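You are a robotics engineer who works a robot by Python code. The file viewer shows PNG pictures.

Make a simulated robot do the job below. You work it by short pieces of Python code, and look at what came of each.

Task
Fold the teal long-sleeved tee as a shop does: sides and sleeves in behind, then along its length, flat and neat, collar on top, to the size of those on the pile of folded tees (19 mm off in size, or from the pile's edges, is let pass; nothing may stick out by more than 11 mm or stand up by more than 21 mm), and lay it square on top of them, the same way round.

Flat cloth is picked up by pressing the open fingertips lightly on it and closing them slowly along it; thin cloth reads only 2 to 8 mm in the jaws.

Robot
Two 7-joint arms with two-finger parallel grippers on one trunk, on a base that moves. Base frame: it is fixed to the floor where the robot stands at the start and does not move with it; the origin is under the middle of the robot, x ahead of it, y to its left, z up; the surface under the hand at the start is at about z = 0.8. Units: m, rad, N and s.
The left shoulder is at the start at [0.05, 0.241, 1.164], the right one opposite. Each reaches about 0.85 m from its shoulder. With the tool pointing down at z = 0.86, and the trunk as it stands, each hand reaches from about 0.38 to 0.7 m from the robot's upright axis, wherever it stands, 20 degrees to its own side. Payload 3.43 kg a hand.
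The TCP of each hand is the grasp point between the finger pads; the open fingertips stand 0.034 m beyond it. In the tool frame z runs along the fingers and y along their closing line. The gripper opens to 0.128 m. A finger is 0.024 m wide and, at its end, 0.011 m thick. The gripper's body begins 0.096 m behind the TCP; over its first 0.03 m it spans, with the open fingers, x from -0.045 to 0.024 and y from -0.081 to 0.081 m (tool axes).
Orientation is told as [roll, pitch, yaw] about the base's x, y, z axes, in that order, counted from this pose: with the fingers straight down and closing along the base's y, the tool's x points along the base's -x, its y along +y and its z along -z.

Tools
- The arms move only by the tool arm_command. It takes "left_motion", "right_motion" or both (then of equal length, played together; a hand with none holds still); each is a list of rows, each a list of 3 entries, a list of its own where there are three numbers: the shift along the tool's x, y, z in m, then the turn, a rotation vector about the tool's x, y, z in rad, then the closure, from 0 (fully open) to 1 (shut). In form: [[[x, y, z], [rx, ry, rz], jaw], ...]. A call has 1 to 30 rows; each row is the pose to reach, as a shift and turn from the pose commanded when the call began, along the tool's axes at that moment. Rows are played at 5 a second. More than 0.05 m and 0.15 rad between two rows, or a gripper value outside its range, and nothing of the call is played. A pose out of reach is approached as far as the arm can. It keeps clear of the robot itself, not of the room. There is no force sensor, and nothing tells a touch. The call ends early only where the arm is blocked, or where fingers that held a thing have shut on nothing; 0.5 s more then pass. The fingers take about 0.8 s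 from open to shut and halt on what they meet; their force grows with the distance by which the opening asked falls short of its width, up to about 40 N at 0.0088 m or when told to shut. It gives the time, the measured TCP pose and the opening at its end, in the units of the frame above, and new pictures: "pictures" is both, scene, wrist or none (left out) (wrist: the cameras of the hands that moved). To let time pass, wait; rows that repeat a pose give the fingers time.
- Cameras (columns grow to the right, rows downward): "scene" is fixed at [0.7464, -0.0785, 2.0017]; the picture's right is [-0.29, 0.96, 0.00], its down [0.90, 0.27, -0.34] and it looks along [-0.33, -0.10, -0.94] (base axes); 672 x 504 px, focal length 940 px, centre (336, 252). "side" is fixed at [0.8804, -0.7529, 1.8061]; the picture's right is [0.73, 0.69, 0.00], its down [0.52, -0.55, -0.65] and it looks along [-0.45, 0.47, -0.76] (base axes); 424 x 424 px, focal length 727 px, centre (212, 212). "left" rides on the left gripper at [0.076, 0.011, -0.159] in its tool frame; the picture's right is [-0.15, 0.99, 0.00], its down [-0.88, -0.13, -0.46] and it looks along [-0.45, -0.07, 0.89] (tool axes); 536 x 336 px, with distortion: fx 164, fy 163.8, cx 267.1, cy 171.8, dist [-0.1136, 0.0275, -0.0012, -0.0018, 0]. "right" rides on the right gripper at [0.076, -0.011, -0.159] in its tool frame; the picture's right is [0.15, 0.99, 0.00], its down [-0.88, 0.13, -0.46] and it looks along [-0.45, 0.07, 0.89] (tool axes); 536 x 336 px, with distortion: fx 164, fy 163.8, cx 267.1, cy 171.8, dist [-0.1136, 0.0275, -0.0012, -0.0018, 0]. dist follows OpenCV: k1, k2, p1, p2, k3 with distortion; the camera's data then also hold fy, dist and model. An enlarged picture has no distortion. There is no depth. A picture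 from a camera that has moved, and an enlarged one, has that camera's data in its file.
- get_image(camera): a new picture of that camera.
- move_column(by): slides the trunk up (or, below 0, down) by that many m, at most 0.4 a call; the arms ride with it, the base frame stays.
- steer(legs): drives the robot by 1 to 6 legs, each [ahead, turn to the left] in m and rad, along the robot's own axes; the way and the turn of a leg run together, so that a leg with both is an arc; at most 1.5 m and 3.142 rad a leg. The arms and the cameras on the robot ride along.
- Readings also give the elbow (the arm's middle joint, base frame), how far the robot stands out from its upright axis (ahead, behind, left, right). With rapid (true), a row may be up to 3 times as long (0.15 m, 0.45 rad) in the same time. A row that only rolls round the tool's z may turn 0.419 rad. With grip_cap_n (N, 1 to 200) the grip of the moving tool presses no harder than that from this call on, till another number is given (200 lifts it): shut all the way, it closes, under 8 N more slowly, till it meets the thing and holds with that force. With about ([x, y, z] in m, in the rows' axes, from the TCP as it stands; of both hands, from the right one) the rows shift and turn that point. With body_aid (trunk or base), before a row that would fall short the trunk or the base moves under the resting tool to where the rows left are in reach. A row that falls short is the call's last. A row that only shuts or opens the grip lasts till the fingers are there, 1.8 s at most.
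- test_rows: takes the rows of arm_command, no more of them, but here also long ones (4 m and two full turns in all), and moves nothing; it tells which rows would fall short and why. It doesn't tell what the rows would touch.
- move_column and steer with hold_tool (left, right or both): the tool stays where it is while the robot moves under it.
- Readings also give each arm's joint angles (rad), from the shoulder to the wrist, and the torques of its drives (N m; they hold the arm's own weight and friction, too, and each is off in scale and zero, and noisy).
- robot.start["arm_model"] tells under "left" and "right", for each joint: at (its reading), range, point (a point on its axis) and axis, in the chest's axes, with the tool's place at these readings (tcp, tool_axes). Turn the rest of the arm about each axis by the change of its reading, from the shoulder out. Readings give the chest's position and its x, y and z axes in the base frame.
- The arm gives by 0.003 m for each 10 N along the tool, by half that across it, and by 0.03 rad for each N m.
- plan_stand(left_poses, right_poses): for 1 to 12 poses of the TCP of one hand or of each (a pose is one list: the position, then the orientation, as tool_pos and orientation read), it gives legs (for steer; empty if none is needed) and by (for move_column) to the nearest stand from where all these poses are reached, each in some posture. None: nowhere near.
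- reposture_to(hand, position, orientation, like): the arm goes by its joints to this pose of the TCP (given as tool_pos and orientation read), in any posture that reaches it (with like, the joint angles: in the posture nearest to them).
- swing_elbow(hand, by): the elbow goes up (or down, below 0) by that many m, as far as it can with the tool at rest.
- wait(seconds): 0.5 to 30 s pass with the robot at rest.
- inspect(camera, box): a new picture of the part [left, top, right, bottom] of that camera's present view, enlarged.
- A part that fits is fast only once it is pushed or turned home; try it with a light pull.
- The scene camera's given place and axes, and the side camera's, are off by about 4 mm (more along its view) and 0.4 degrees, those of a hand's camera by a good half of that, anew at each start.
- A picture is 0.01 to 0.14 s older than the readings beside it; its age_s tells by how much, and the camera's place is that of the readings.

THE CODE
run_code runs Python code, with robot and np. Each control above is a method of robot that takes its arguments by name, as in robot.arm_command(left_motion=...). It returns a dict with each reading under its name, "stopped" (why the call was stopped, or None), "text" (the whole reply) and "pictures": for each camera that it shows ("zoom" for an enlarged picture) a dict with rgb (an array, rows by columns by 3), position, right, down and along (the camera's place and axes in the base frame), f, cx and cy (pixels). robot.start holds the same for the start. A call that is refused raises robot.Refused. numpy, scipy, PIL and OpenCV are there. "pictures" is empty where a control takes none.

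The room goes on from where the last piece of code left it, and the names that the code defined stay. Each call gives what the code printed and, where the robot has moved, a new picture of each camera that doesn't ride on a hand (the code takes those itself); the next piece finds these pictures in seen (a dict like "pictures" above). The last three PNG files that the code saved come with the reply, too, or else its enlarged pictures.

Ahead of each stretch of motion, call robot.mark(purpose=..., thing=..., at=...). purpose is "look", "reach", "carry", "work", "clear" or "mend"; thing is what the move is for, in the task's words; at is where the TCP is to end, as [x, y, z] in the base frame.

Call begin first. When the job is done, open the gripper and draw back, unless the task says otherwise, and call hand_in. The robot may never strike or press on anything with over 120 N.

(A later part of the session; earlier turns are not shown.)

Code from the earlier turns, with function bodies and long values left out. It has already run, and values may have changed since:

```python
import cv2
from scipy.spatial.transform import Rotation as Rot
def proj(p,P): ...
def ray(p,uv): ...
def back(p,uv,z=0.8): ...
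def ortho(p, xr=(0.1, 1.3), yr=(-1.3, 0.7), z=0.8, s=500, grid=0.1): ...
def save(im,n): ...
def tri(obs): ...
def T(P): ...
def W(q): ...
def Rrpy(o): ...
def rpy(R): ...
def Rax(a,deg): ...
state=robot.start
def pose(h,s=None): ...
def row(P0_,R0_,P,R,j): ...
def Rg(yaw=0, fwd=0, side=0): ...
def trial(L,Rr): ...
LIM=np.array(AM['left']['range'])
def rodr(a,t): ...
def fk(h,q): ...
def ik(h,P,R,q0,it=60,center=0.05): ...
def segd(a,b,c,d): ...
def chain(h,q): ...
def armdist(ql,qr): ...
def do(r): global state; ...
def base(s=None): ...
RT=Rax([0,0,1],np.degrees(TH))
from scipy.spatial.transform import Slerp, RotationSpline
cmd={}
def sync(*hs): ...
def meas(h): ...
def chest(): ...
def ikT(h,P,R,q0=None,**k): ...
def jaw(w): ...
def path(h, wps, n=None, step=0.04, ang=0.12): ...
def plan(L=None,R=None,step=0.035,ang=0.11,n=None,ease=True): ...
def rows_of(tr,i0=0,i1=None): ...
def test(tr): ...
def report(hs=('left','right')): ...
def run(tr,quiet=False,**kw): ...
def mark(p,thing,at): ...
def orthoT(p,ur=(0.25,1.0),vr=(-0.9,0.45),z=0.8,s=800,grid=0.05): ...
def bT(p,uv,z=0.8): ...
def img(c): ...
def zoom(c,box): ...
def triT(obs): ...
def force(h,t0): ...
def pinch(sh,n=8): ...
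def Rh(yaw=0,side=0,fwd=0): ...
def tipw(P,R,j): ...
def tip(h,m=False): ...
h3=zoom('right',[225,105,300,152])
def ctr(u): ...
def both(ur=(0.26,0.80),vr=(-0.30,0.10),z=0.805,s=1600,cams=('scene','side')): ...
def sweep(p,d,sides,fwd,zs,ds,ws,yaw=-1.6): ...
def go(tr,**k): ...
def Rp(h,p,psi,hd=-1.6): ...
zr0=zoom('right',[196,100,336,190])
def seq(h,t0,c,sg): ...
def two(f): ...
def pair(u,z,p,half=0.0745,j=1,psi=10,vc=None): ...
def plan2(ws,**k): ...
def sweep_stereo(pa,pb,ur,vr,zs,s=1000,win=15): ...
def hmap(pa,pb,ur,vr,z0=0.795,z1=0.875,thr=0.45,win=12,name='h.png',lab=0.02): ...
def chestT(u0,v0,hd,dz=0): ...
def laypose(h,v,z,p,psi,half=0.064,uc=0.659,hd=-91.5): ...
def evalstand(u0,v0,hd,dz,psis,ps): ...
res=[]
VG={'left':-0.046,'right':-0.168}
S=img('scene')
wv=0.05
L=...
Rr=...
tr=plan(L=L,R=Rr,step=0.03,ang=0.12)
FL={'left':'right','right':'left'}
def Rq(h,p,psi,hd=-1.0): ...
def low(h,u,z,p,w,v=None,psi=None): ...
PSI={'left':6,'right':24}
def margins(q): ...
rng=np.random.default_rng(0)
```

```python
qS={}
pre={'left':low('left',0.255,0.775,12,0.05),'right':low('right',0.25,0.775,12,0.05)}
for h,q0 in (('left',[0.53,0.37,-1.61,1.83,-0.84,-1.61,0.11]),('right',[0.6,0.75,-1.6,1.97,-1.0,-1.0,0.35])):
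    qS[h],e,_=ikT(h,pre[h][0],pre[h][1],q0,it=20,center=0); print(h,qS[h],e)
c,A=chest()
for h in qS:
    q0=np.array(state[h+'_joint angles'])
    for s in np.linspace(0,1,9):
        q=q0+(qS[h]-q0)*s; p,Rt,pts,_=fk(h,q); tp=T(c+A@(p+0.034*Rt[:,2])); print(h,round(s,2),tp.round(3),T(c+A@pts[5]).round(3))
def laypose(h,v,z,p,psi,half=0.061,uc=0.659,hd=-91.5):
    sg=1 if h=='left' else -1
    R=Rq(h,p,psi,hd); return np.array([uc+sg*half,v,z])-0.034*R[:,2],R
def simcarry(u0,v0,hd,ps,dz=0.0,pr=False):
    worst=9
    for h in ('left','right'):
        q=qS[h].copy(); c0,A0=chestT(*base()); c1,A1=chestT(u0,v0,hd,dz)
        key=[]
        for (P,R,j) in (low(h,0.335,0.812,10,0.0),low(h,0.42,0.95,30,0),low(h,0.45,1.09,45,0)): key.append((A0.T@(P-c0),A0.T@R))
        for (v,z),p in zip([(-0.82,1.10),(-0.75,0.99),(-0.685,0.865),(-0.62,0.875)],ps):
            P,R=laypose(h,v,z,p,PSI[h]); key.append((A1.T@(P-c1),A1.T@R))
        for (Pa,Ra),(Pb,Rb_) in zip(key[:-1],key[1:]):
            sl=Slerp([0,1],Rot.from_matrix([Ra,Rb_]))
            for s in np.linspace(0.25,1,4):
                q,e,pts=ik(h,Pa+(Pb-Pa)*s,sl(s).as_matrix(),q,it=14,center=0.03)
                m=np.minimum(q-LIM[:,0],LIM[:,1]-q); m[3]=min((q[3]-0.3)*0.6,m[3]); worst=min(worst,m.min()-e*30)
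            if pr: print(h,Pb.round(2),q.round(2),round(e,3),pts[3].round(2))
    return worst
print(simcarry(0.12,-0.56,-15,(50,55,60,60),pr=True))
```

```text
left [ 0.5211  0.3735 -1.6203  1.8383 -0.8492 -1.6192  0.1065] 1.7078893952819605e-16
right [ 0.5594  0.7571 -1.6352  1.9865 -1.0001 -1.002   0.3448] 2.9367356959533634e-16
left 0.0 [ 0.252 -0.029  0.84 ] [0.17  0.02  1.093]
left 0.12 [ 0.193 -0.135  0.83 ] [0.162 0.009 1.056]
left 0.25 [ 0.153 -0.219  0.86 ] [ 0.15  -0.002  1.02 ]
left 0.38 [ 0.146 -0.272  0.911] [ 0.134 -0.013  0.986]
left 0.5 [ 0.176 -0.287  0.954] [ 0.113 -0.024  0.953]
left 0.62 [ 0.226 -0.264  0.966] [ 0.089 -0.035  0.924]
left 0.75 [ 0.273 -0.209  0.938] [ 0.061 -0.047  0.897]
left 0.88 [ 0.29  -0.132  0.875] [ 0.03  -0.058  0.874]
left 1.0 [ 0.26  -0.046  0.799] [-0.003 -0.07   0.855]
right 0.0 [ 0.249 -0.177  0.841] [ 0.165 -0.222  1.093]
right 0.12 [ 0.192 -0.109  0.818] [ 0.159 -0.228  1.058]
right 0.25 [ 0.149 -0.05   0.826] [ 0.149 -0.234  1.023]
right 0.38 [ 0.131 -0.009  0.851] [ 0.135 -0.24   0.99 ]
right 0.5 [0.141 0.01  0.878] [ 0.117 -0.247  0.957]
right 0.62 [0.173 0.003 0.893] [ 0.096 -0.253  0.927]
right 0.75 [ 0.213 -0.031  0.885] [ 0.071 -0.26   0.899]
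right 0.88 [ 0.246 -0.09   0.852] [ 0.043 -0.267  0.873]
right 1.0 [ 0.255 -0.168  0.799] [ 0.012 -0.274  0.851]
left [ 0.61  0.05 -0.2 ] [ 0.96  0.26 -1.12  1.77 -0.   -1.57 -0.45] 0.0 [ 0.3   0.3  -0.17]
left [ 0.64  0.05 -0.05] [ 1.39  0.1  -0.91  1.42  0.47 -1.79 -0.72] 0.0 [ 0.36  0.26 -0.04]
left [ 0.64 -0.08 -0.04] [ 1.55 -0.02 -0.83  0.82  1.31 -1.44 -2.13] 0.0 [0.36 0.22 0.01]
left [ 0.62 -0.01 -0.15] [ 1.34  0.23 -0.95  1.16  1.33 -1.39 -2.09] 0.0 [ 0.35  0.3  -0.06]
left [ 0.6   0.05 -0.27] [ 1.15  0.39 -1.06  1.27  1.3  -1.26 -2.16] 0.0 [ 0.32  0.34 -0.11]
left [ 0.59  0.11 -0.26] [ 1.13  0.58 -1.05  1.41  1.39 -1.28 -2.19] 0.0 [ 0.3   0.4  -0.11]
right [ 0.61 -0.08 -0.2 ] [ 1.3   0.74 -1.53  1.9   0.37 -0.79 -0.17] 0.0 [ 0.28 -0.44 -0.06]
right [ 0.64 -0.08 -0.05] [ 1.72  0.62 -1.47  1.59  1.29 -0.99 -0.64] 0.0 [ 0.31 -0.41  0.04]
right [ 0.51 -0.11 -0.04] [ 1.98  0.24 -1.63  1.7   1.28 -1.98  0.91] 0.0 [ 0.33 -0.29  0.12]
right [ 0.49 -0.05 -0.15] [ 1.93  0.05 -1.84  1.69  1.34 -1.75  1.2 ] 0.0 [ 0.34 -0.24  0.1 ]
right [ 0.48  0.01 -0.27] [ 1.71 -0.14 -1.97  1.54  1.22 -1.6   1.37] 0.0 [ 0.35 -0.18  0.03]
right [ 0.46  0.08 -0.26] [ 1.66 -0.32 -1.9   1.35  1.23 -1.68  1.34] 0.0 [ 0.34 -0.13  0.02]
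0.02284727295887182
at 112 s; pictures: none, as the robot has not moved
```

```python
def evalstand(u0,v0,hd,dz,psis,ps,pr=False):
    c,A=chestT(u0,v0,hd,dz); worst=9
    for h,psi in zip(('left','right'),psis):
        q=np.array([1.55,0,-0.9,0.9,1.3,-1.44,-2.1] if h=='left' else [1.9,0.24,-1.6,1.7,1.28,-1.8,0.9])
        for (v,z),p in zip([(-0.82,1.085),(-0.75,0.98),(-0.685,0.865),(-0.635,0.875)],ps):
            P,R=laypose(h,v,z,p,psi); q,e,pts=ik(h,A.T@(P-c),A.T@R,q,it=22)
            m=np.minimum(q-LIM[:,0],LIM[:,1]-q); m[3]=min((q[3]-0.3)*0.6,m[3]); worst=min(worst,m.min()-e*30)
            if pr: print(h,q.round(2),round(e,3))
    return worst
res=[]
for psis in [(8,22),(14,28),(20,34)]:
  for ps in [(55,55,55,55),(62,65,68,68)]:
    for hd,u0 in [(0,0.15),(-12,0.13),(-24,0.105)]:
      for v0 in (-0.46,-0.52,-0.58,-0.64):
        res.append((round(float(evalstand(u0,v0,hd,0.05,psis,ps)),2),psis,ps,hd,u0,v0))
res.sort(reverse=True)
for ps_ in [(8,22),(14,28),(20,34)]:
    for r_ in [r_ for r_ in res if r_[1]==ps_][:5]: print(r_)
```

```text
(0.23, (8, 22), (62, 65, 68, 68), -12, 0.13, -0.58)
(0.2, (8, 22), (62, 65, 68, 68), 0, 0.15, -0.64)
(0.17, (8, 22), (55, 55, 55, 55), -12, 0.13, -0.52)
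(0.16, (8, 22), (62, 65, 68, 68), -24, 0.105, -0.52)
(0.09, (8, 22), (55, 55, 55, 55), -24, 0.105, -0.46)
(0.25, (14, 28), (62, 65, 68, 68), -12, 0.13, -0.58)
(0.25, (14, 28), (55, 55, 55, 55), -12, 0.13, -0.52)
(0.22, (14, 28), (55, 55, 55, 55), -24, 0.105, -0.46)
(0.21, (14, 28), (62, 65, 68, 68), 0, 0.15, -0.64)
(0.21, (14, 28), (62, 65, 68, 68), -24, 0.105, -0.52)
(0.28, (20, 34), (55, 55, 55, 55), -24, 0.105, -0.46)
(0.27, (20, 34), (55, 55, 55, 55), -12, 0.13, -0.52)
(0.26, (20, 34), (62, 65, 68, 68), -12, 0.13, -0.58)
(0.25, (20, 34), (62, 65, 68, 68), -24, 0.105, -0.52)
(0.22, (20, 34), (62, 65, 68, 68), 0, 0.15, -0.64)
at 112 s; pictures: none, as the robot has not moved
```

```python
PSI={'left':12,'right':26}
spread={'left':tipw([0.235,0.09,0.86],Rp('left',55,-20,-1),jaw(0.05)),'right':tipw([0.235,-0.33,0.86],Rp('right',55,20,-1),jaw(0.05))}
tgt={'left':low('left',0.245,0.785,14,0.05,v=0.07,psi=0),'right':low('right',0.255,0.775,14,0.05,v=-0.195,psi=24)}
trs=plan(L=[spread['left']],R=[spread['right']],step=0.04); print(robot.test_rows(**rows_of(trs))['text'])
qa={};qb={}
for h,q0 in (('left',[0.53,0.5,-1.5,1.9,-0.9,-1.3,0.11]),('right',[0.6,0.75,-1.6,1.97,-1.0,-1.0,0.35])):
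    qa[h],e,_=ikT(h,spread[h][0],spread[h][1],center=0,it=20); qb[h],e2,_=ikT(h,tgt[h][0],tgt[h][1],q0,center=0,it=20); print(h,qa[h].round(2),qb[h].round(2),e,e2)
c,A=chest()
def gripper_pts(h,q):
    p,Rt,pts,_=fk(h,q); loc=np.array([[0,y,0.034] for y in (-0.036,0.036)]+[[x,y,-0.096] for x in (-0.045,0.024) for y in (-0.081,0.081)]+[[0.09,0,-0.16]])
    return T(c+(p+loc@Rt.T)@A.T)
for h,other in (('left',qa['right']),('right',qb['left'])):
    for s in np.linspace(0,1,9):
        q=qa[h]+(qb[h]-qa[h])*s; g=gripper_pts(h,q)
        print(h,round(s,2),g[:2].mean(0).round(3),'max u',g[:,0].max().round(3),'d',round(armdist(q,other) if h=='left' else armdist(other,q),3))
```

```text
every row is in reach
left [ 1.33  1.32 -1.71  2.33 -2.3   0.76 -0.43] [ 0.43  0.86 -1.51  2.12 -0.89 -1.32  0.21] 2.2805955690341337e-16 2.886836662911121e-16
right [ 1.5   1.38 -1.89  2.34 -2.3   0.71 -0.41] [ 0.58  0.84 -1.63  2.02 -0.97 -0.94  0.38] 3.631643578177502e-16 3.7600778749791137e-16
left 0.0 [0.235 0.09  0.86 ] max u 0.264 d 0.443
left 0.12 [0.2   0.007 0.859] max u 0.232 d 0.371
left 0.25 [ 0.177 -0.056  0.883] max u 0.211 d 0.317
left 0.38 [ 0.175 -0.093  0.917] max u 0.207 d 0.286
left 0.5 [ 0.195 -0.102  0.944] max u 0.222 d 0.278
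left 0.62 [ 0.227 -0.085  0.951] max u 0.246 d 0.29
left 0.75 [ 0.257 -0.045  0.928] max u 0.267 d 0.318
left 0.88 [0.27  0.009 0.878] max u 0.27 d 0.362
left 1.0 [0.251 0.07  0.809] max u 0.26 d 0.417
right 0.0 [ 0.235 -0.33   0.86 ] max u 0.264 d 0.417
right 0.12 [ 0.207 -0.261  0.849] max u 0.24 d 0.354
right 0.25 [ 0.187 -0.202  0.855] max u 0.221 d 0.302
right 0.38 [ 0.18  -0.158  0.871] max u 0.216 d 0.264
right 0.5 [ 0.189 -0.132  0.887] max u 0.216 d 0.243
right 0.62 [ 0.21  -0.124  0.893] max u 0.229 d 0.236
right 0.75 [ 0.235 -0.134  0.882] max u 0.245 d 0.239
right 0.88 [ 0.256 -0.159  0.85 ] max u 0.256 d 0.253
right 1.0 [ 0.261 -0.195  0.799] max u 0.27 d 0.279
at 112 s; pictures: scene, side
```

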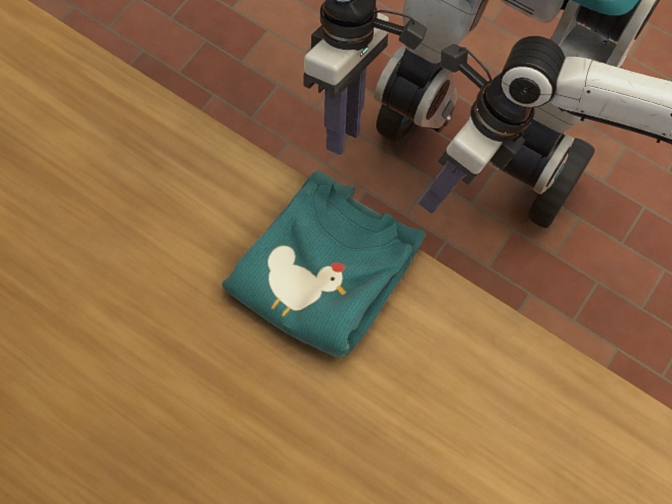

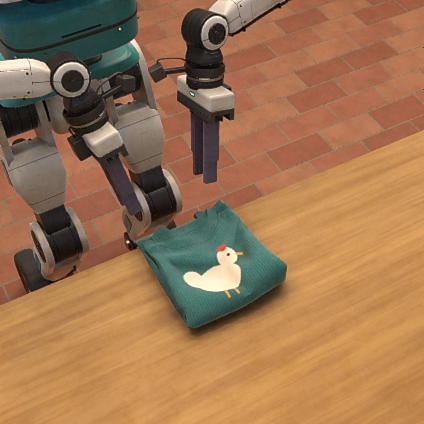

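```python
spread={'left':tipw([0.235,0.06,0.86],Rp('left',55,-20,-1),jaw(0.05)),'right':tipw([0.235,-0.305,0.86],Rp('right',55,20,-1),jaw(0.05))}
tgt={'left':low('left',0.245,0.78,14,0.05,v=0.025,psi=2),'right':low('right',0.25,0.772,14,0.05,v=-0.195,psi=24)}
mark('reach','open end of the folded teal tee',tgt['right'][0])
go(plan(L=[spread['left']],R=[spread['right']],step=0.04))
for h in ('left','right'):
    q,e,_=ikT(h,tgt[h][0],tgt[h][1],qb[h],center=0,it=20)
    r=do(robot.reposture_to(hand=h,position=W(tgt[h][0]).tolist(),orientation=rpy(RT@tgt[h][1]).tolist(),like=q.tolist())); cmd[h]=list(tgt[h]); report([h])
print(state['time_s'],state['chest position'],state['stands out'])
A=img('right');B=img('left'); save(cv2.resize(np.vstack([A['rgb'],B['rgb']]),None,fx=1.5,fy=1.5),'a.png')
```

```text
left at [0.2182 0.0724 0.8868] err mm [1.3 0.5 0.6] ang 0.003 w 0.0503 q [1.302, 1.223, -1.669, 2.342, -2.361, 0.834, -0.328]
right at [ 0.2166 -0.316   0.8864] err mm [0.2 0.3 0.2] ang 0.002 w 0.0495 q [1.44, 1.3, -1.829, 2.358, -2.377, 0.78, -0.298]
left at [0.2185 0.0241 0.8123] err mm [ 0.4 -0.2 -0.2] ang 0.005 w 0.0503 q [0.372, 0.672, -1.452, 2.058, -0.899, -1.396, 0.086]
right at [ 0.2256 -0.2091  0.8034] err mm [-0.1 -0.7 -0.4] ang 0.005 w 0.0495 q [0.511, 0.852, -1.56, 2.023, -0.997, -0.911, 0.367]
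119.7 [-0.2346, -0.047, 1.1627] [0.48, 0.28, 0.48, 0.52]
at 120 s; pictures: scene, side, a.png
```

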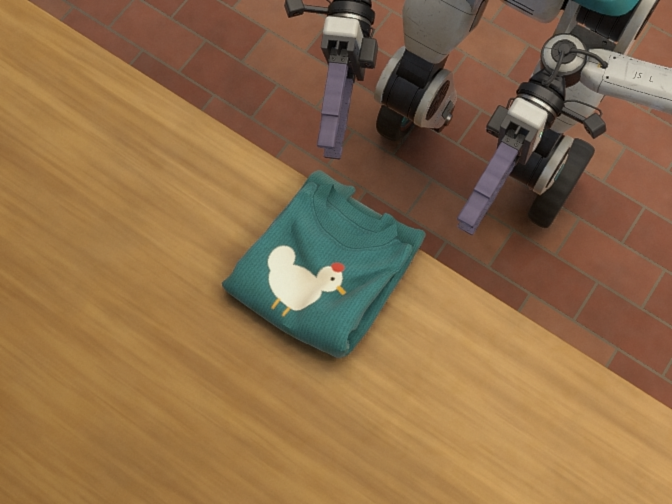

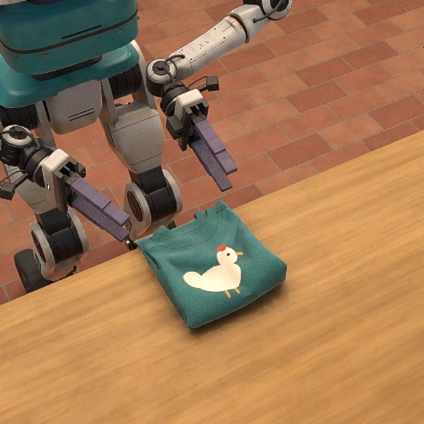

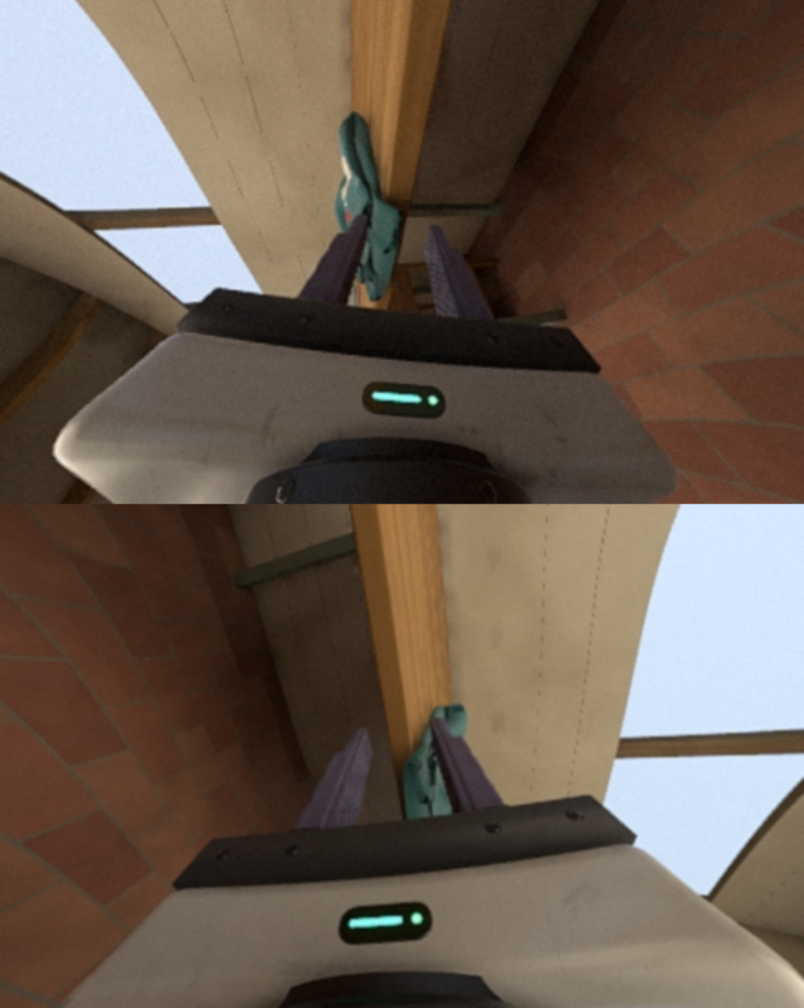

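```python
def up(h,z): return np.ascontiguousarray(np.rot90(z['rgb'],-1 if h=='right' else 1))
zr=zoom('right',[205,65,295,205]); zl=zoom('left',[245,120,335,215]); zr2=zoom('right',[225,110,285,170])
def virt(p,look,f=900,size=(700,450)):
    # upright virtual view from the same place
    q={k:(T(p[k]) if k in('position','right','down','along') else p[k]) for k in p}
    a=np.array(look,float)-q['position']; a/=np.linalg.norm(a); r=np.cross(a,[0,0,1.]); r/=np.linalg.norm(r); d=np.cross(a,r)
    X,Y=np.meshgrid(np.arange(size[0])-size[0]/2,np.arange(size[1])-size[1]/2)
    P=q['position']+a+X[...,None]/f*r+Y[...,None]/f*d
    uv=np.nan_to_num(proj(q,P),nan=-9).astype(np.float32)
    im=cv2.remap(np.ascontiguousarray(p['rgb']),uv[...,0],uv[...,1],cv2.INTER_CUBIC)
    return dict(rgb=im,position=p['position'],right=W(r),down=W(d),along=W(a),f=f,cx=size[0]/2,cy=size[1]/2)
def vzoom(c,look,f=900,size=(700,450),tiles=(3,3)):
    p=img(c); v=virt(p,look,f,size); out=v['rgb'].copy()
    for i in range(tiles[0]):
        for j in range(tiles[1]):
            x0,x1=size[0]*i//tiles[0],size[0]*(i+1)//tiles[0]; y0,y1=size[1]*j//tiles[1],size[1]*(j+1)//tiles[1]
            d=ray(v,[[x0,y0],[x1,y0],[x0,y1],[x1,y1]]); uv=proj(p,p['position']+d)
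            H_,W_=p['rgb'].shape[:2]
            b=[max(0,uv[:,0].min()-3),max(0,uv[:,1].min()-3),min(W_,uv[:,0].max()+3),min(H_,uv[:,1].max()+3)]
            if not np.all(np.isfinite(b)) or b[2]-b[0]<8 or b[3]-b[1]<8: continue
            z=zoom(c,b); t=virt(z,look,f,size)['rgb'][y0:y1,x0:x1]; m=t.sum(-1)>0; out[y0:y1,x0:x1][m]=t[m]
    v['rgb']=out; return v
def draw(v,pts,col=(255,0,0)):
    im=v['rgb'].copy()
    for x,y in proj(v,W(np.array(pts,float))): 
        if np.isfinite(x): cv2.circle(im,(int(round(x)),int(round(y))),2,col,-1)
    return im
vr_=vzoom('right',[0.36,-0.15,0.81],f=1000,size=(1000,400),tiles=(4,2)); vl_=vzoom('left',[0.36,-0.05,0.81],f=1000,size=(1000,400),tiles=(4,2))
ed=[[0.305+0.028*(v+0.1),v,0.7995] for v in np.arange(-0.4,0.2,0.02)]
save(np.vstack([draw(vr_,ed),draw(vl_,ed)]),'a.png')
```

```text
at 120 s; pictures: a.png
```

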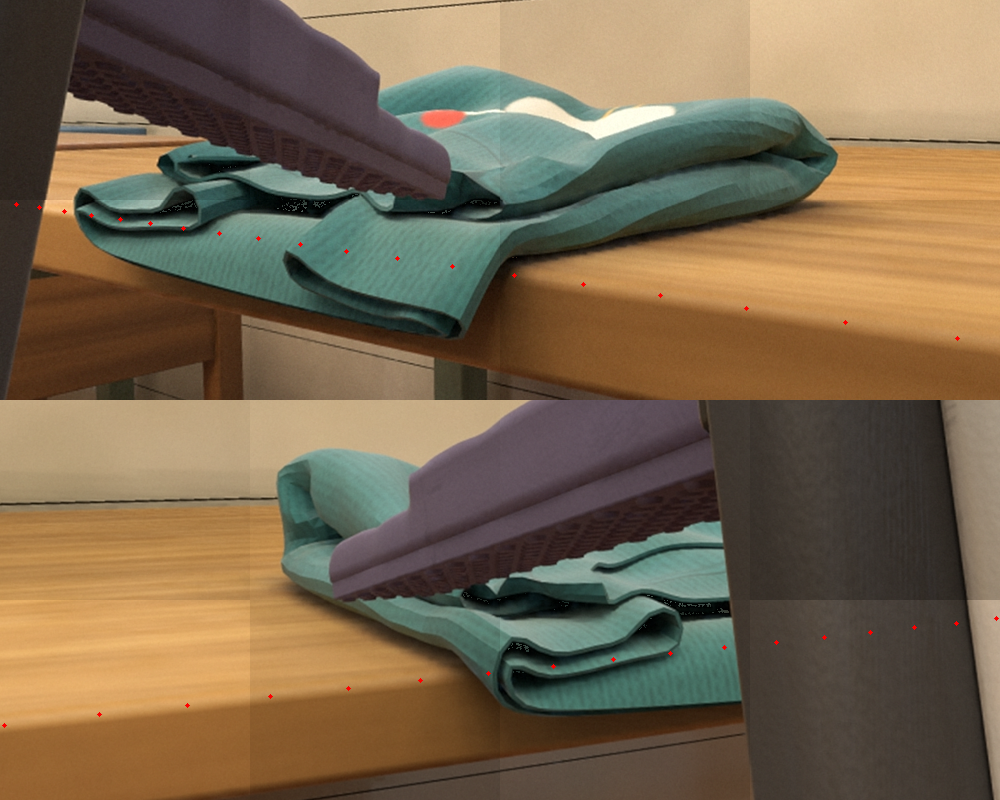

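```python
def edge_cols(p,cols,r0,r1):
    out=[]
    for c_ in cols:
        a=p['rgb'][r0:r1,c_-3:c_+4].astype(float).mean(1); g=(a[:,1]-a[:,2])/(a.sum(1)+1)   # wood is yellower than the tiles
        g=np.convolve(g,np.ones(3)/3,'same'); d=np.abs(np.diff(g))[3:-3]; out.append([c_,r0+d.argmax()+3.5])
    return np.array(out)
e=edge_cols(h3,[20,80,140],130,230); print(e); 
for z in (0.775,0.7995): print(z,bT(h3,e,z))
e=edge_cols(zr0,[10],10,20) if False else None
print('slab',bT(vr_,[[700,365],[900,392]],0.775),bT(vl_,[[300,378],[450,360]],0.775))
print('R hem corner',triT([(vr_,(458,336)),(img('scene'),(316,171))]),'L hem corner',triT([(vr_,(80,228)),(vl_,(505,305))]))
print('L flap inner',triT([(vr_,(198,215)),(vl_,(682,235))]))
for u in (0.29,0.295): 
    d=T(ray(vr_,[[300,308],[150,268],[400,330]])); o=T(vr_['position']); print(u,o+d*((u-o[0])/d[:,0])[:,None])
print('fold L top',triT([(vr_,(462,67)),(vl_,(325,50))]))
```

```text
[[ 20.  162.5]
 [ 80.  171.5]
 [140.  179.5]]
0.775 [[ 0.3002 -0.302   0.775 ]
 [ 0.3005 -0.2905  0.775 ]
 [ 0.3007 -0.2789  0.775 ]]
0.7995 [[ 0.2941 -0.2967  0.7995]
 [ 0.2944 -0.2865  0.7995]
 [ 0.2945 -0.2762  0.7995]]
slab [[ 0.3385 -0.2309  0.775 ]
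 [ 0.3453 -0.2775  0.775 ]] [[ 0.3146  0.0316  0.775 ]
 [ 0.3106 -0.0097  0.775 ]]
R hem corner (array([ 0.2837, -0.1972,  0.7876]), np.float64(0.0007)) L hem corner (array([ 0.2931, -0.0178,  0.7957]), np.float64(0.0017))
L flap inner (array([ 0.2987, -0.079 ,  0.806 ]), np.float64(0.0003))
0.29 [[ 0.29   -0.1365  0.7852]
 [ 0.29   -0.0654  0.7888]
 [ 0.29   -0.1738  0.7845]]
0.295 [[ 0.295  -0.1306  0.7837]
 [ 0.295  -0.0575  0.7873]
 [ 0.295  -0.169   0.7829]]
fold L top (array([ 0.484 , -0.0287,  0.8579]), np.float64(0.0005))
at 120 s; pictures: none, as the robot has not moved
```

```python
L=[low('left',0.272,0.770,12,0.068,v=-0.025,psi=5),low('left',0.294,0.771,10,0.07,psi=7),low('left',0.3025,0.777,10,0.07,psi=7)]
Rr=[low('right',0.270,0.769,12,0.068,v=-0.18,psi=20),low('right',0.289,0.770,10,0.07,psi=17),low('right',0.297,0.776,10,0.07,psi=17)]
tr=plan(L=L,R=Rr,step=0.018)
mark('reach','open end of the folded teal tee',Rr[-1][0]); go(tr)
def sideviews(name='a.png',f=1400,zl=0.805,u=0.32):
    global vr_,vl_
    vr_=vzoom('right',[u,-0.16,zl],f=f,size=(900,400),tiles=(3,1)); vl_=vzoom('left',[u,-0.05,zl],f=f,size=(900,400),tiles=(3,1))
    save(np.vstack([vr_['rgb'],vl_['rgb']]),name)
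sideviews()
```

```text
left at [ 0.2751 -0.0496  0.8176] err mm [-0.2  0.   0.3] ang 0.005 w 0.0706 q [0.456, 0.335, -1.407, 1.752, -0.895, -1.456, 0.019]
right at [ 0.2713 -0.1775  0.8164] err mm [0.4 0.  0.3] ang 0.002 w 0.071 q [0.538, 0.646, -1.497, 1.901, -0.915, -1.042, 0.225]
at 122 s; pictures: scene, side, a.png
```

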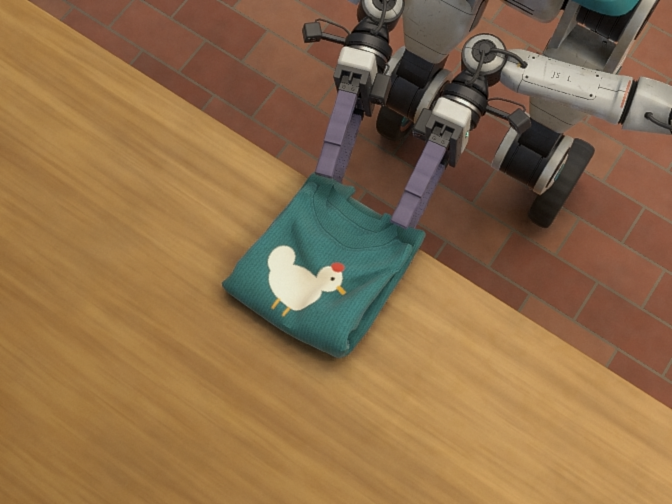

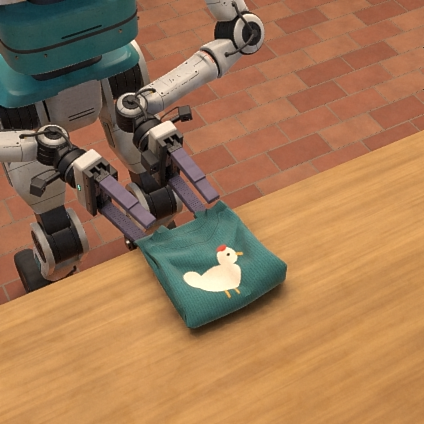

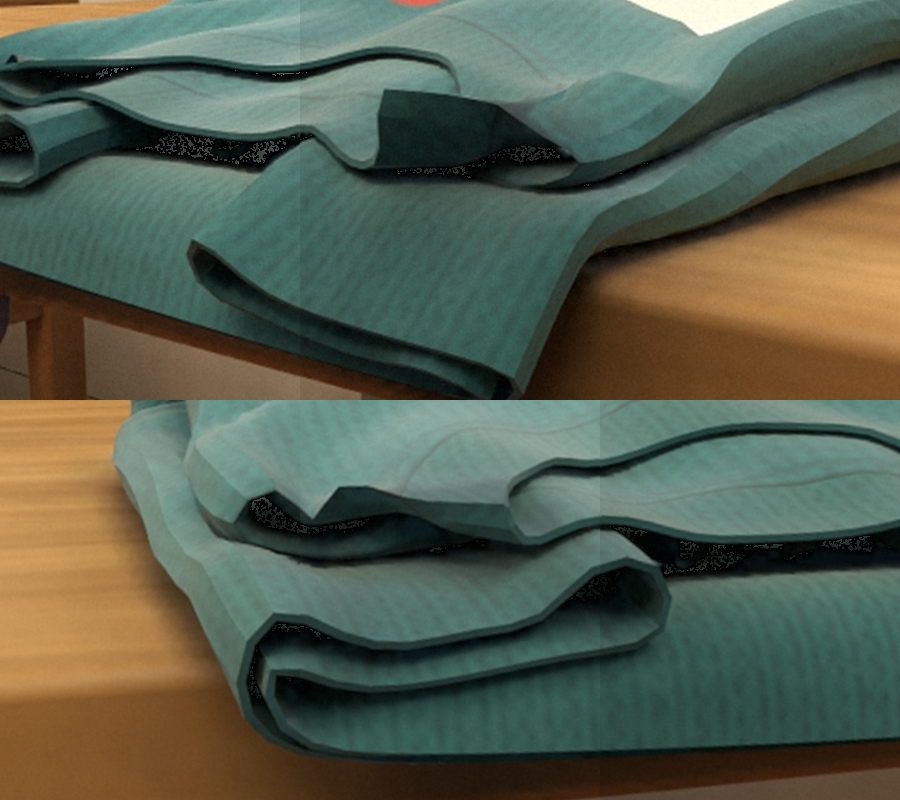

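```python
st=[(0,0.783,0.066),(-0.0015,0.790,0.06),(-0.0035,0.797,0.055),(-0.003,0.805,0.05),(0,0.8125,0.045)]
tr={'left':[low('left',0.3025+d,z,10,w,psi=7) for d,z,w in st],'right':[low('right',0.297+d,z,10,w,psi=17) for d,z,w in st]}
mark('work','open end of the folded teal tee',tr['right'][-1][0]); go(tr)
sideviews(f=1200,zl=0.812)
sc=zoom('scene',[190,130,470,370]); save(sc['rgb'],'b.png')
```

```text
left at [ 0.2732 -0.049   0.841 ] err mm [0.1 0.6 0.5] ang 0.003 w 0.0452 q [0.466, 0.346, -1.389, 1.831, -0.876, -1.485, -0.047]
right at [ 0.2684 -0.1771  0.8405] err mm [-0.4  0.3  0.2] ang 0.003 w 0.0449 q [0.569, 0.67, -1.497, 1.988, -0.85, -1.077, 0.161]
at 123 s; pictures: scene, side, a.png, b.png
```

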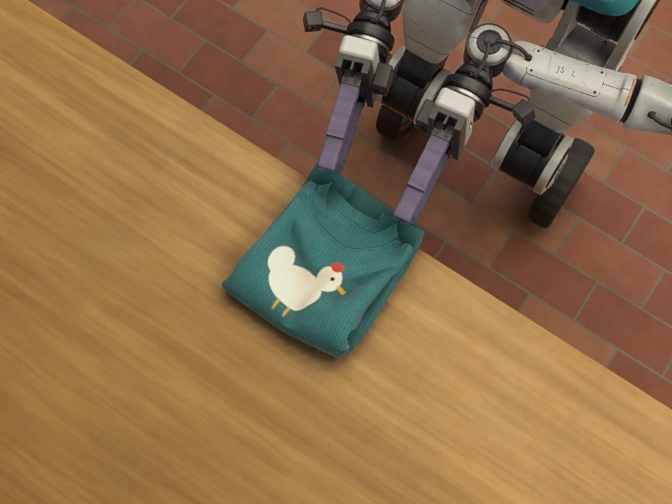

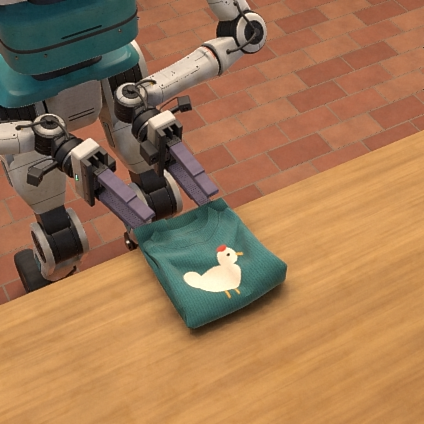

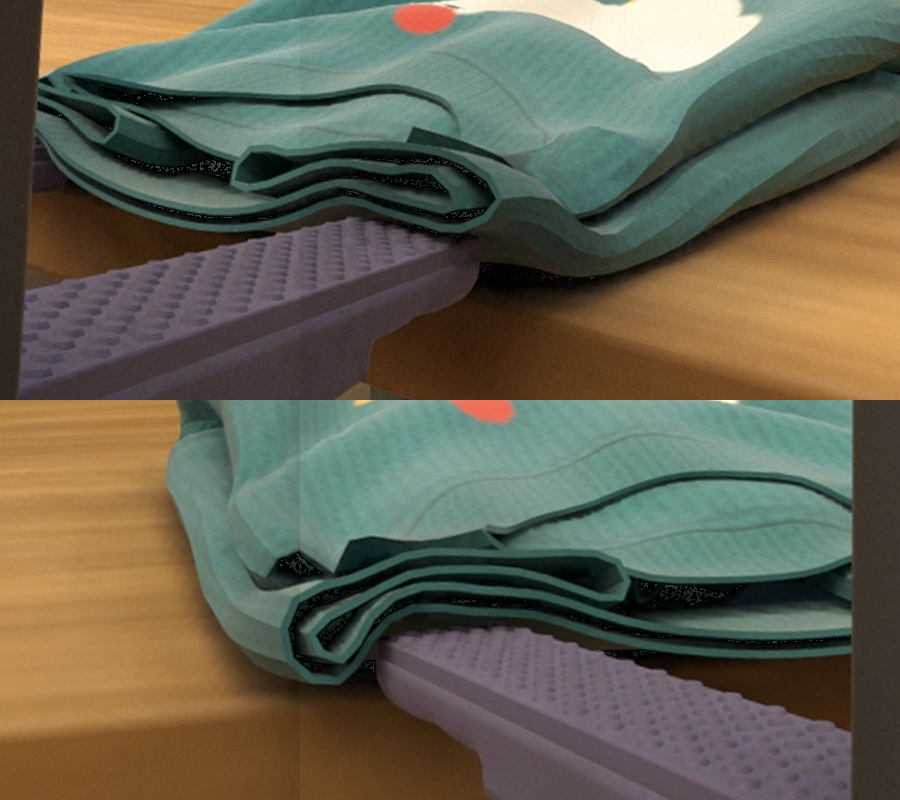

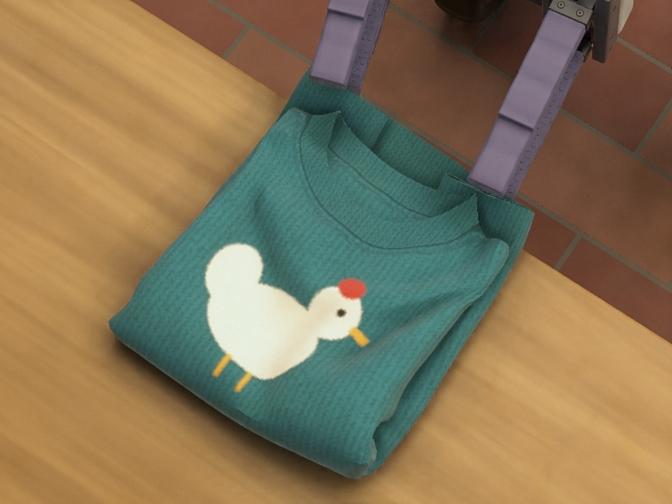

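```python
st=[0.004,0.008,0.012,0.016]
tr={'left':[low('left',0.3025+d,0.8125,10,0.045,psi=7+d*120) for d in st],'right':[low('right',0.297+d,0.8125,10,0.045,psi=17+d*250) for d in st]}
go(tr)
sideviews(f=1200,zl=0.815,u=0.33)
sc=zoom('scene',[190,130,470,370]); sd=zoom('side',[110,160,320,370]); save(both(cams=(sc,sd),ur=(0.25,0.57),vr=(-0.24,0.03),z=0.815,s=2200),'c.png')
```

```text
left at [ 0.2895 -0.0508  0.841 ] err mm [ 0.2 -0.   0.5] ang 0.004 w 0.0452 q [0.483, 0.307, -1.363, 1.77, -0.86, -1.48, -0.047]
right at [ 0.2857 -0.1799  0.8402] err mm [ 0.3 -0.2  0. ] ang 0.004 w 0.0449 q [0.606, 0.709, -1.485, 1.948, -0.852, -0.948, 0.22]
at 124 s; pictures: scene, side, a.png, c.png
```

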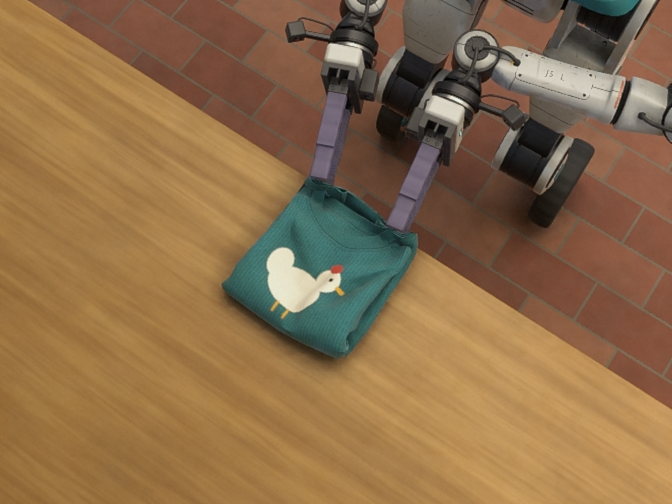

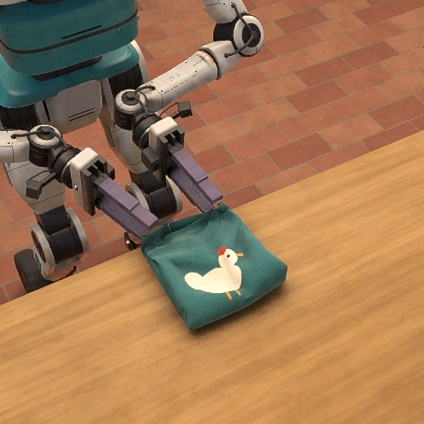

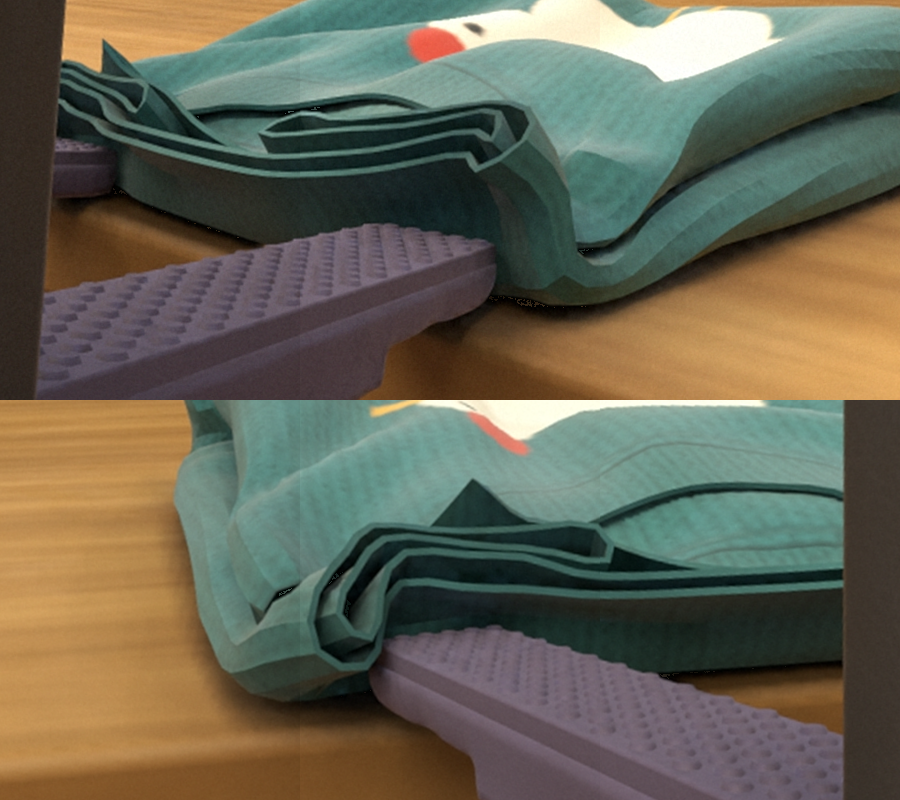

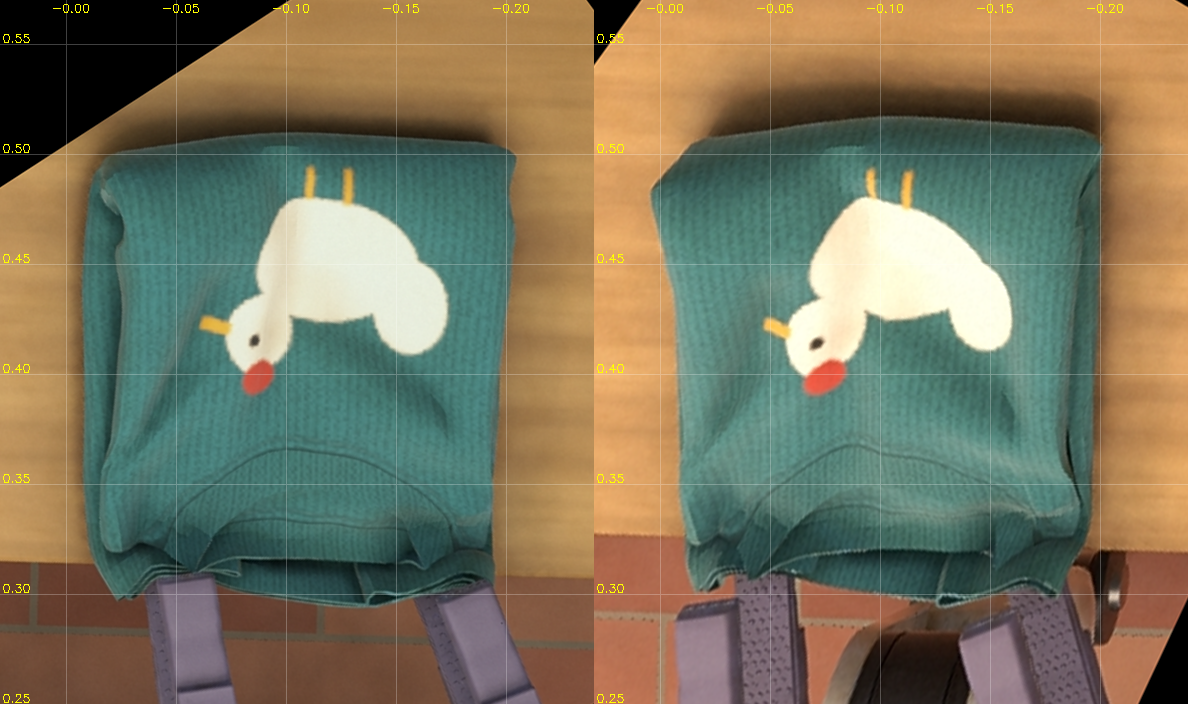

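```python
PSI={'left':11,'right':24}
def zlow(p,psi): return 0.8007+0.011*np.cos(np.radians(p))+0.012*np.sin(np.radians(psi))*np.sin(np.radians(p))
tr={'left':[],'right':[]}
for s in np.linspace(0,1,8)[1:]:
    p=10+48*s; w=0.045-0.009*s**2
    pl_=9+2*s; pr_=21+3*s
    tr['left'].append(low('left',0.3185+0.010*s,zlow(p,pl_),p,w,v=-0.046-0.002*s,psi=pl_))
    tr['right'].append(low('right',0.313+0.010*s,zlow(p,pr_),p,w,v=-0.168,psi=pr_))
go(tr)
zr=zoom('right',[196,90,346,200]); zl=zoom('left',[186,90,336,200]); save(np.vstack([zr['rgb'],zl['rgb']]),'a.png')
sc=zoom('scene',[250,130,450,300]); sd=zoom('side',[110,160,280,330]); save(np.hstack([cv2.resize(sd['rgb'],(504,504)),sc['rgb']]),'b.png')
```

```text
left at [ 0.3263 -0.0546  0.847 ] err mm [ 0.3 -0.2  0.7] ang 0.002 w 0.0363 q [0.735, 0.084, -0.93, 1.628, 0.08, -1.81, -0.668]
right at [ 0.3214 -0.1822  0.8469] err mm [-0.2 -0.4  0.4] ang 0.003 w 0.0359 q [1.175, 0.721, -1.51, 1.857, 0.85, -0.871, -0.367]
at 126 s; pictures: scene, side, a.png, b.png
```

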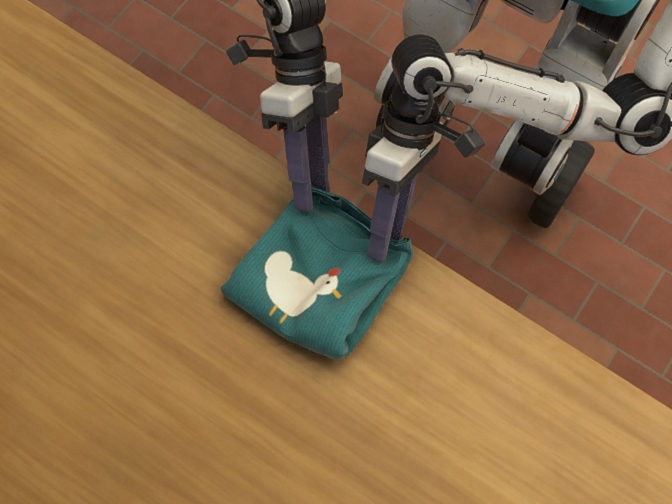

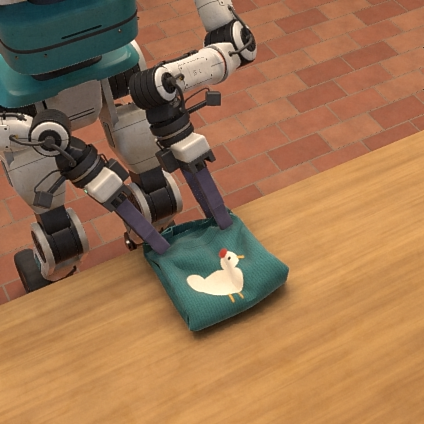

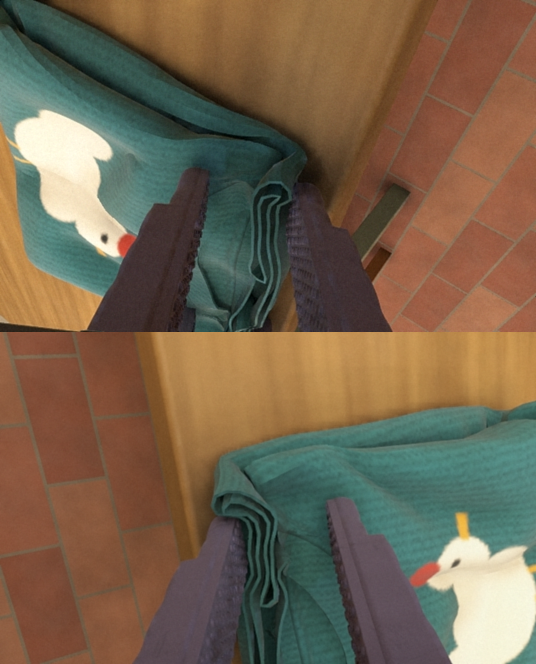

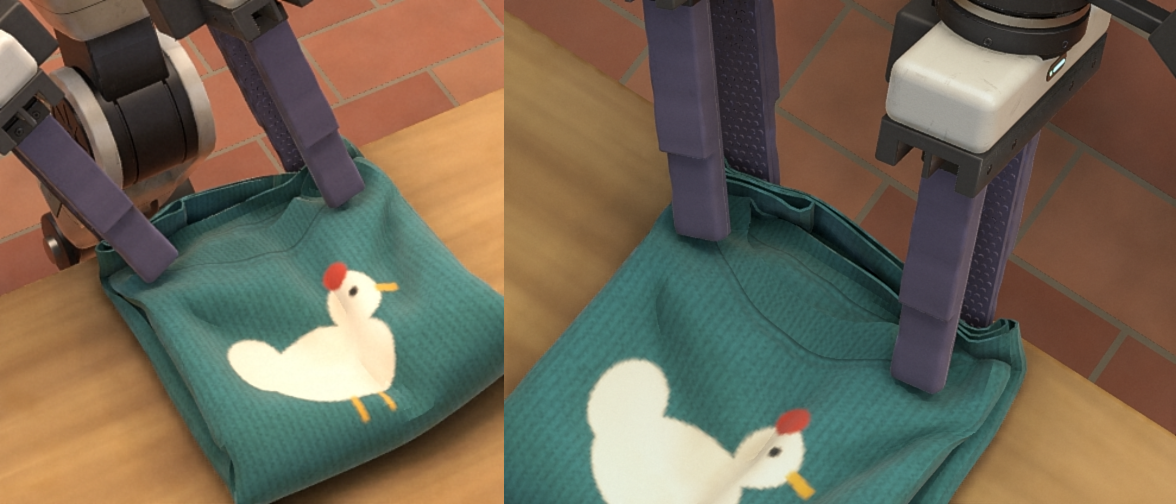

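```python
st=[(61,0.034),(64,0.030),(65,0.025),(65,0.020),(65,0.015),(65,0.010),(65,0.005)]
tr={'left':[low('left',0.3285,zlow(p,11),p,w,v=-0.048) for p,w in st],'right':[low('right',0.323,zlow(p,24),p,w) for p,w in st]}
for h in tr:
    P,R,j=tr[h][-2]; tr[h][-1]=(P,R,jaw(0.004)); tr[h]+= [(P,R,1.0)]
go(tr)
zr=zoom('right',[196,90,346,200]); zl=zoom('left',[186,90,336,200]); save(np.vstack([zr['rgb'],zl['rgb']]),'a.png')
sc=zoom('scene',[250,130,450,300]); sd=zoom('side',[110,160,280,330]); save(np.hstack([cv2.resize(sd['rgb'],(504,504)),sc['rgb']]),'b.png')
print(tip('left',1),tip('right',1))
```

```text
left at [ 0.3191 -0.0535  0.8407] err mm [0.2 0.9 0.9] ang 0.008 w 0.0055 q [0.752, 0.059, -0.888, 1.573, 0.162, -1.859, -0.716]
right at [ 0.3141 -0.1812  0.8422] err mm [-0.1  0.5  2.2] ang 0.01 w 0.0074 q [1.215, 0.702, -1.525, 1.808, 1.019, -0.895, -0.431]
[ 0.3335 -0.0474  0.8105] [ 0.3277 -0.1676  0.8142]
at 133 s; pictures: scene, side, a.png, b.png
```

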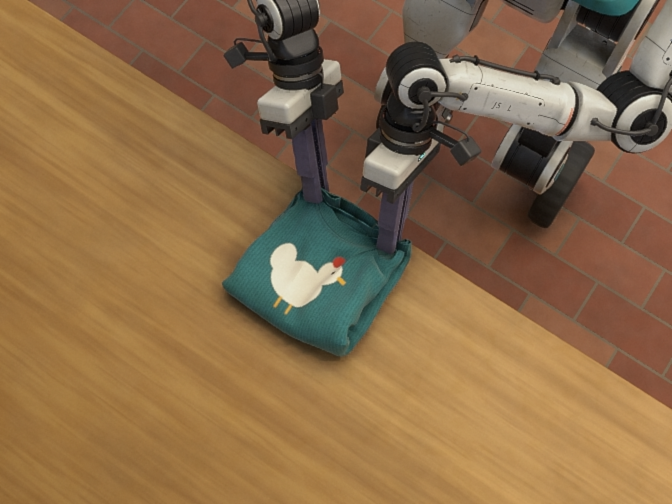

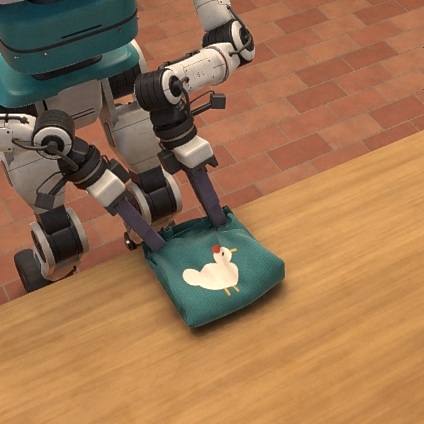

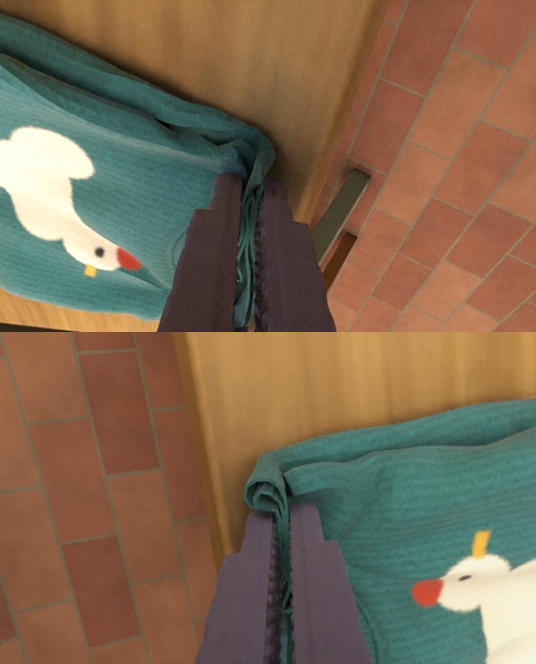

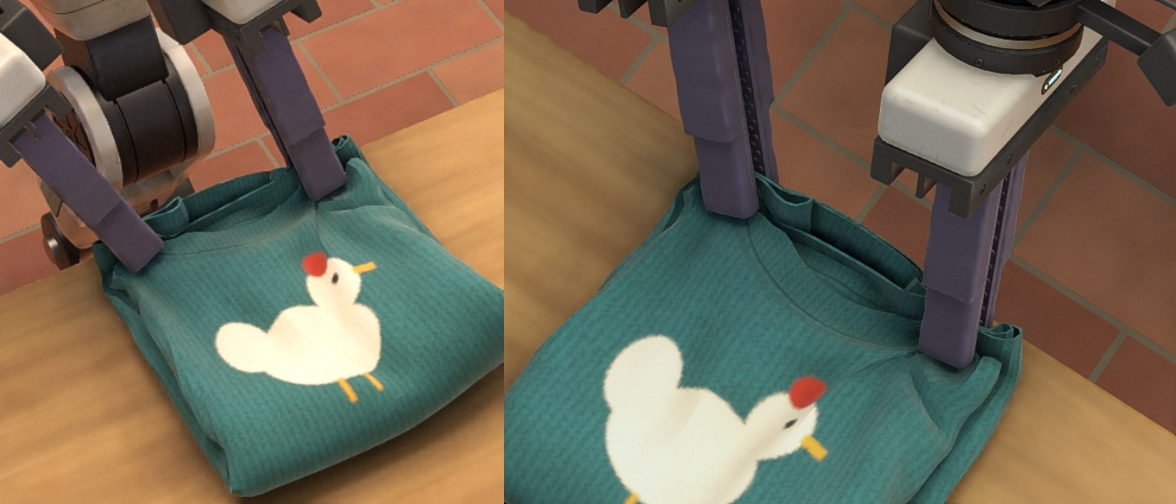

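```python
TL0=tip('left').copy(); TR0=tip('right').copy(); mid0=(TL0+TR0)/2*[1,1,0]
offL=Rax([0,0,1],1.0)@((TL0-mid0)*[1,1,0]); offR=Rax([0,0,1],1.0)@((TR0-mid0)*[1,1,0]); print(mid0,offL,offR)
def hold(u,v,z,p,hd=-1.0,j=1,dzr=0.002):
    Rz=Rax([0,0,1],hd); c=np.array([u,v,z])
    return tipw(c+Rz@offL,Rq('left',p,PSI['left'],hd),j),tipw(c+Rz@offR+[0,0,dzr],Rq('right',p,PSI['right'],hd),j)
tr=plan2([hold(0.333,mid0[1],0.84,64),hold(0.35,mid0[1],0.885,62)],step=0.014)
mark('carry','folded teal tee',[0.68,-0.68,0.89]); go(tr)
A=img('right');B=img('left'); save(np.vstack([A['rgb'],B['rgb']]),'a.png')
sc=zoom('scene',[190,110,470,370]); sd=zoom('side',[110,140,320,350]); save(np.hstack([cv2.resize(sd['rgb'],(504,504)),sc['rgb']]),'b.png')
```

```text
[ 0.3303 -0.1081  0.    ] [0.0017 0.06   0.    ] [-0.0017 -0.06    0.    ]
left at [ 0.3373 -0.0538  0.9155] err mm [0.3 0.5 1. ] ang 0.002 w 0.0051 q [0.883, 0.026, -0.84, 1.593, 0.19, -1.972, -0.752]
right at [ 0.3326 -0.1819  0.9145] err mm [ 0.2 -0.2  0.1] ang 0.003 w 0.0066 q [1.33, 0.709, -1.452, 1.834, 1.122, -1.0, -0.466]
at 136 s; pictures: scene, side, a.png, b.png
```

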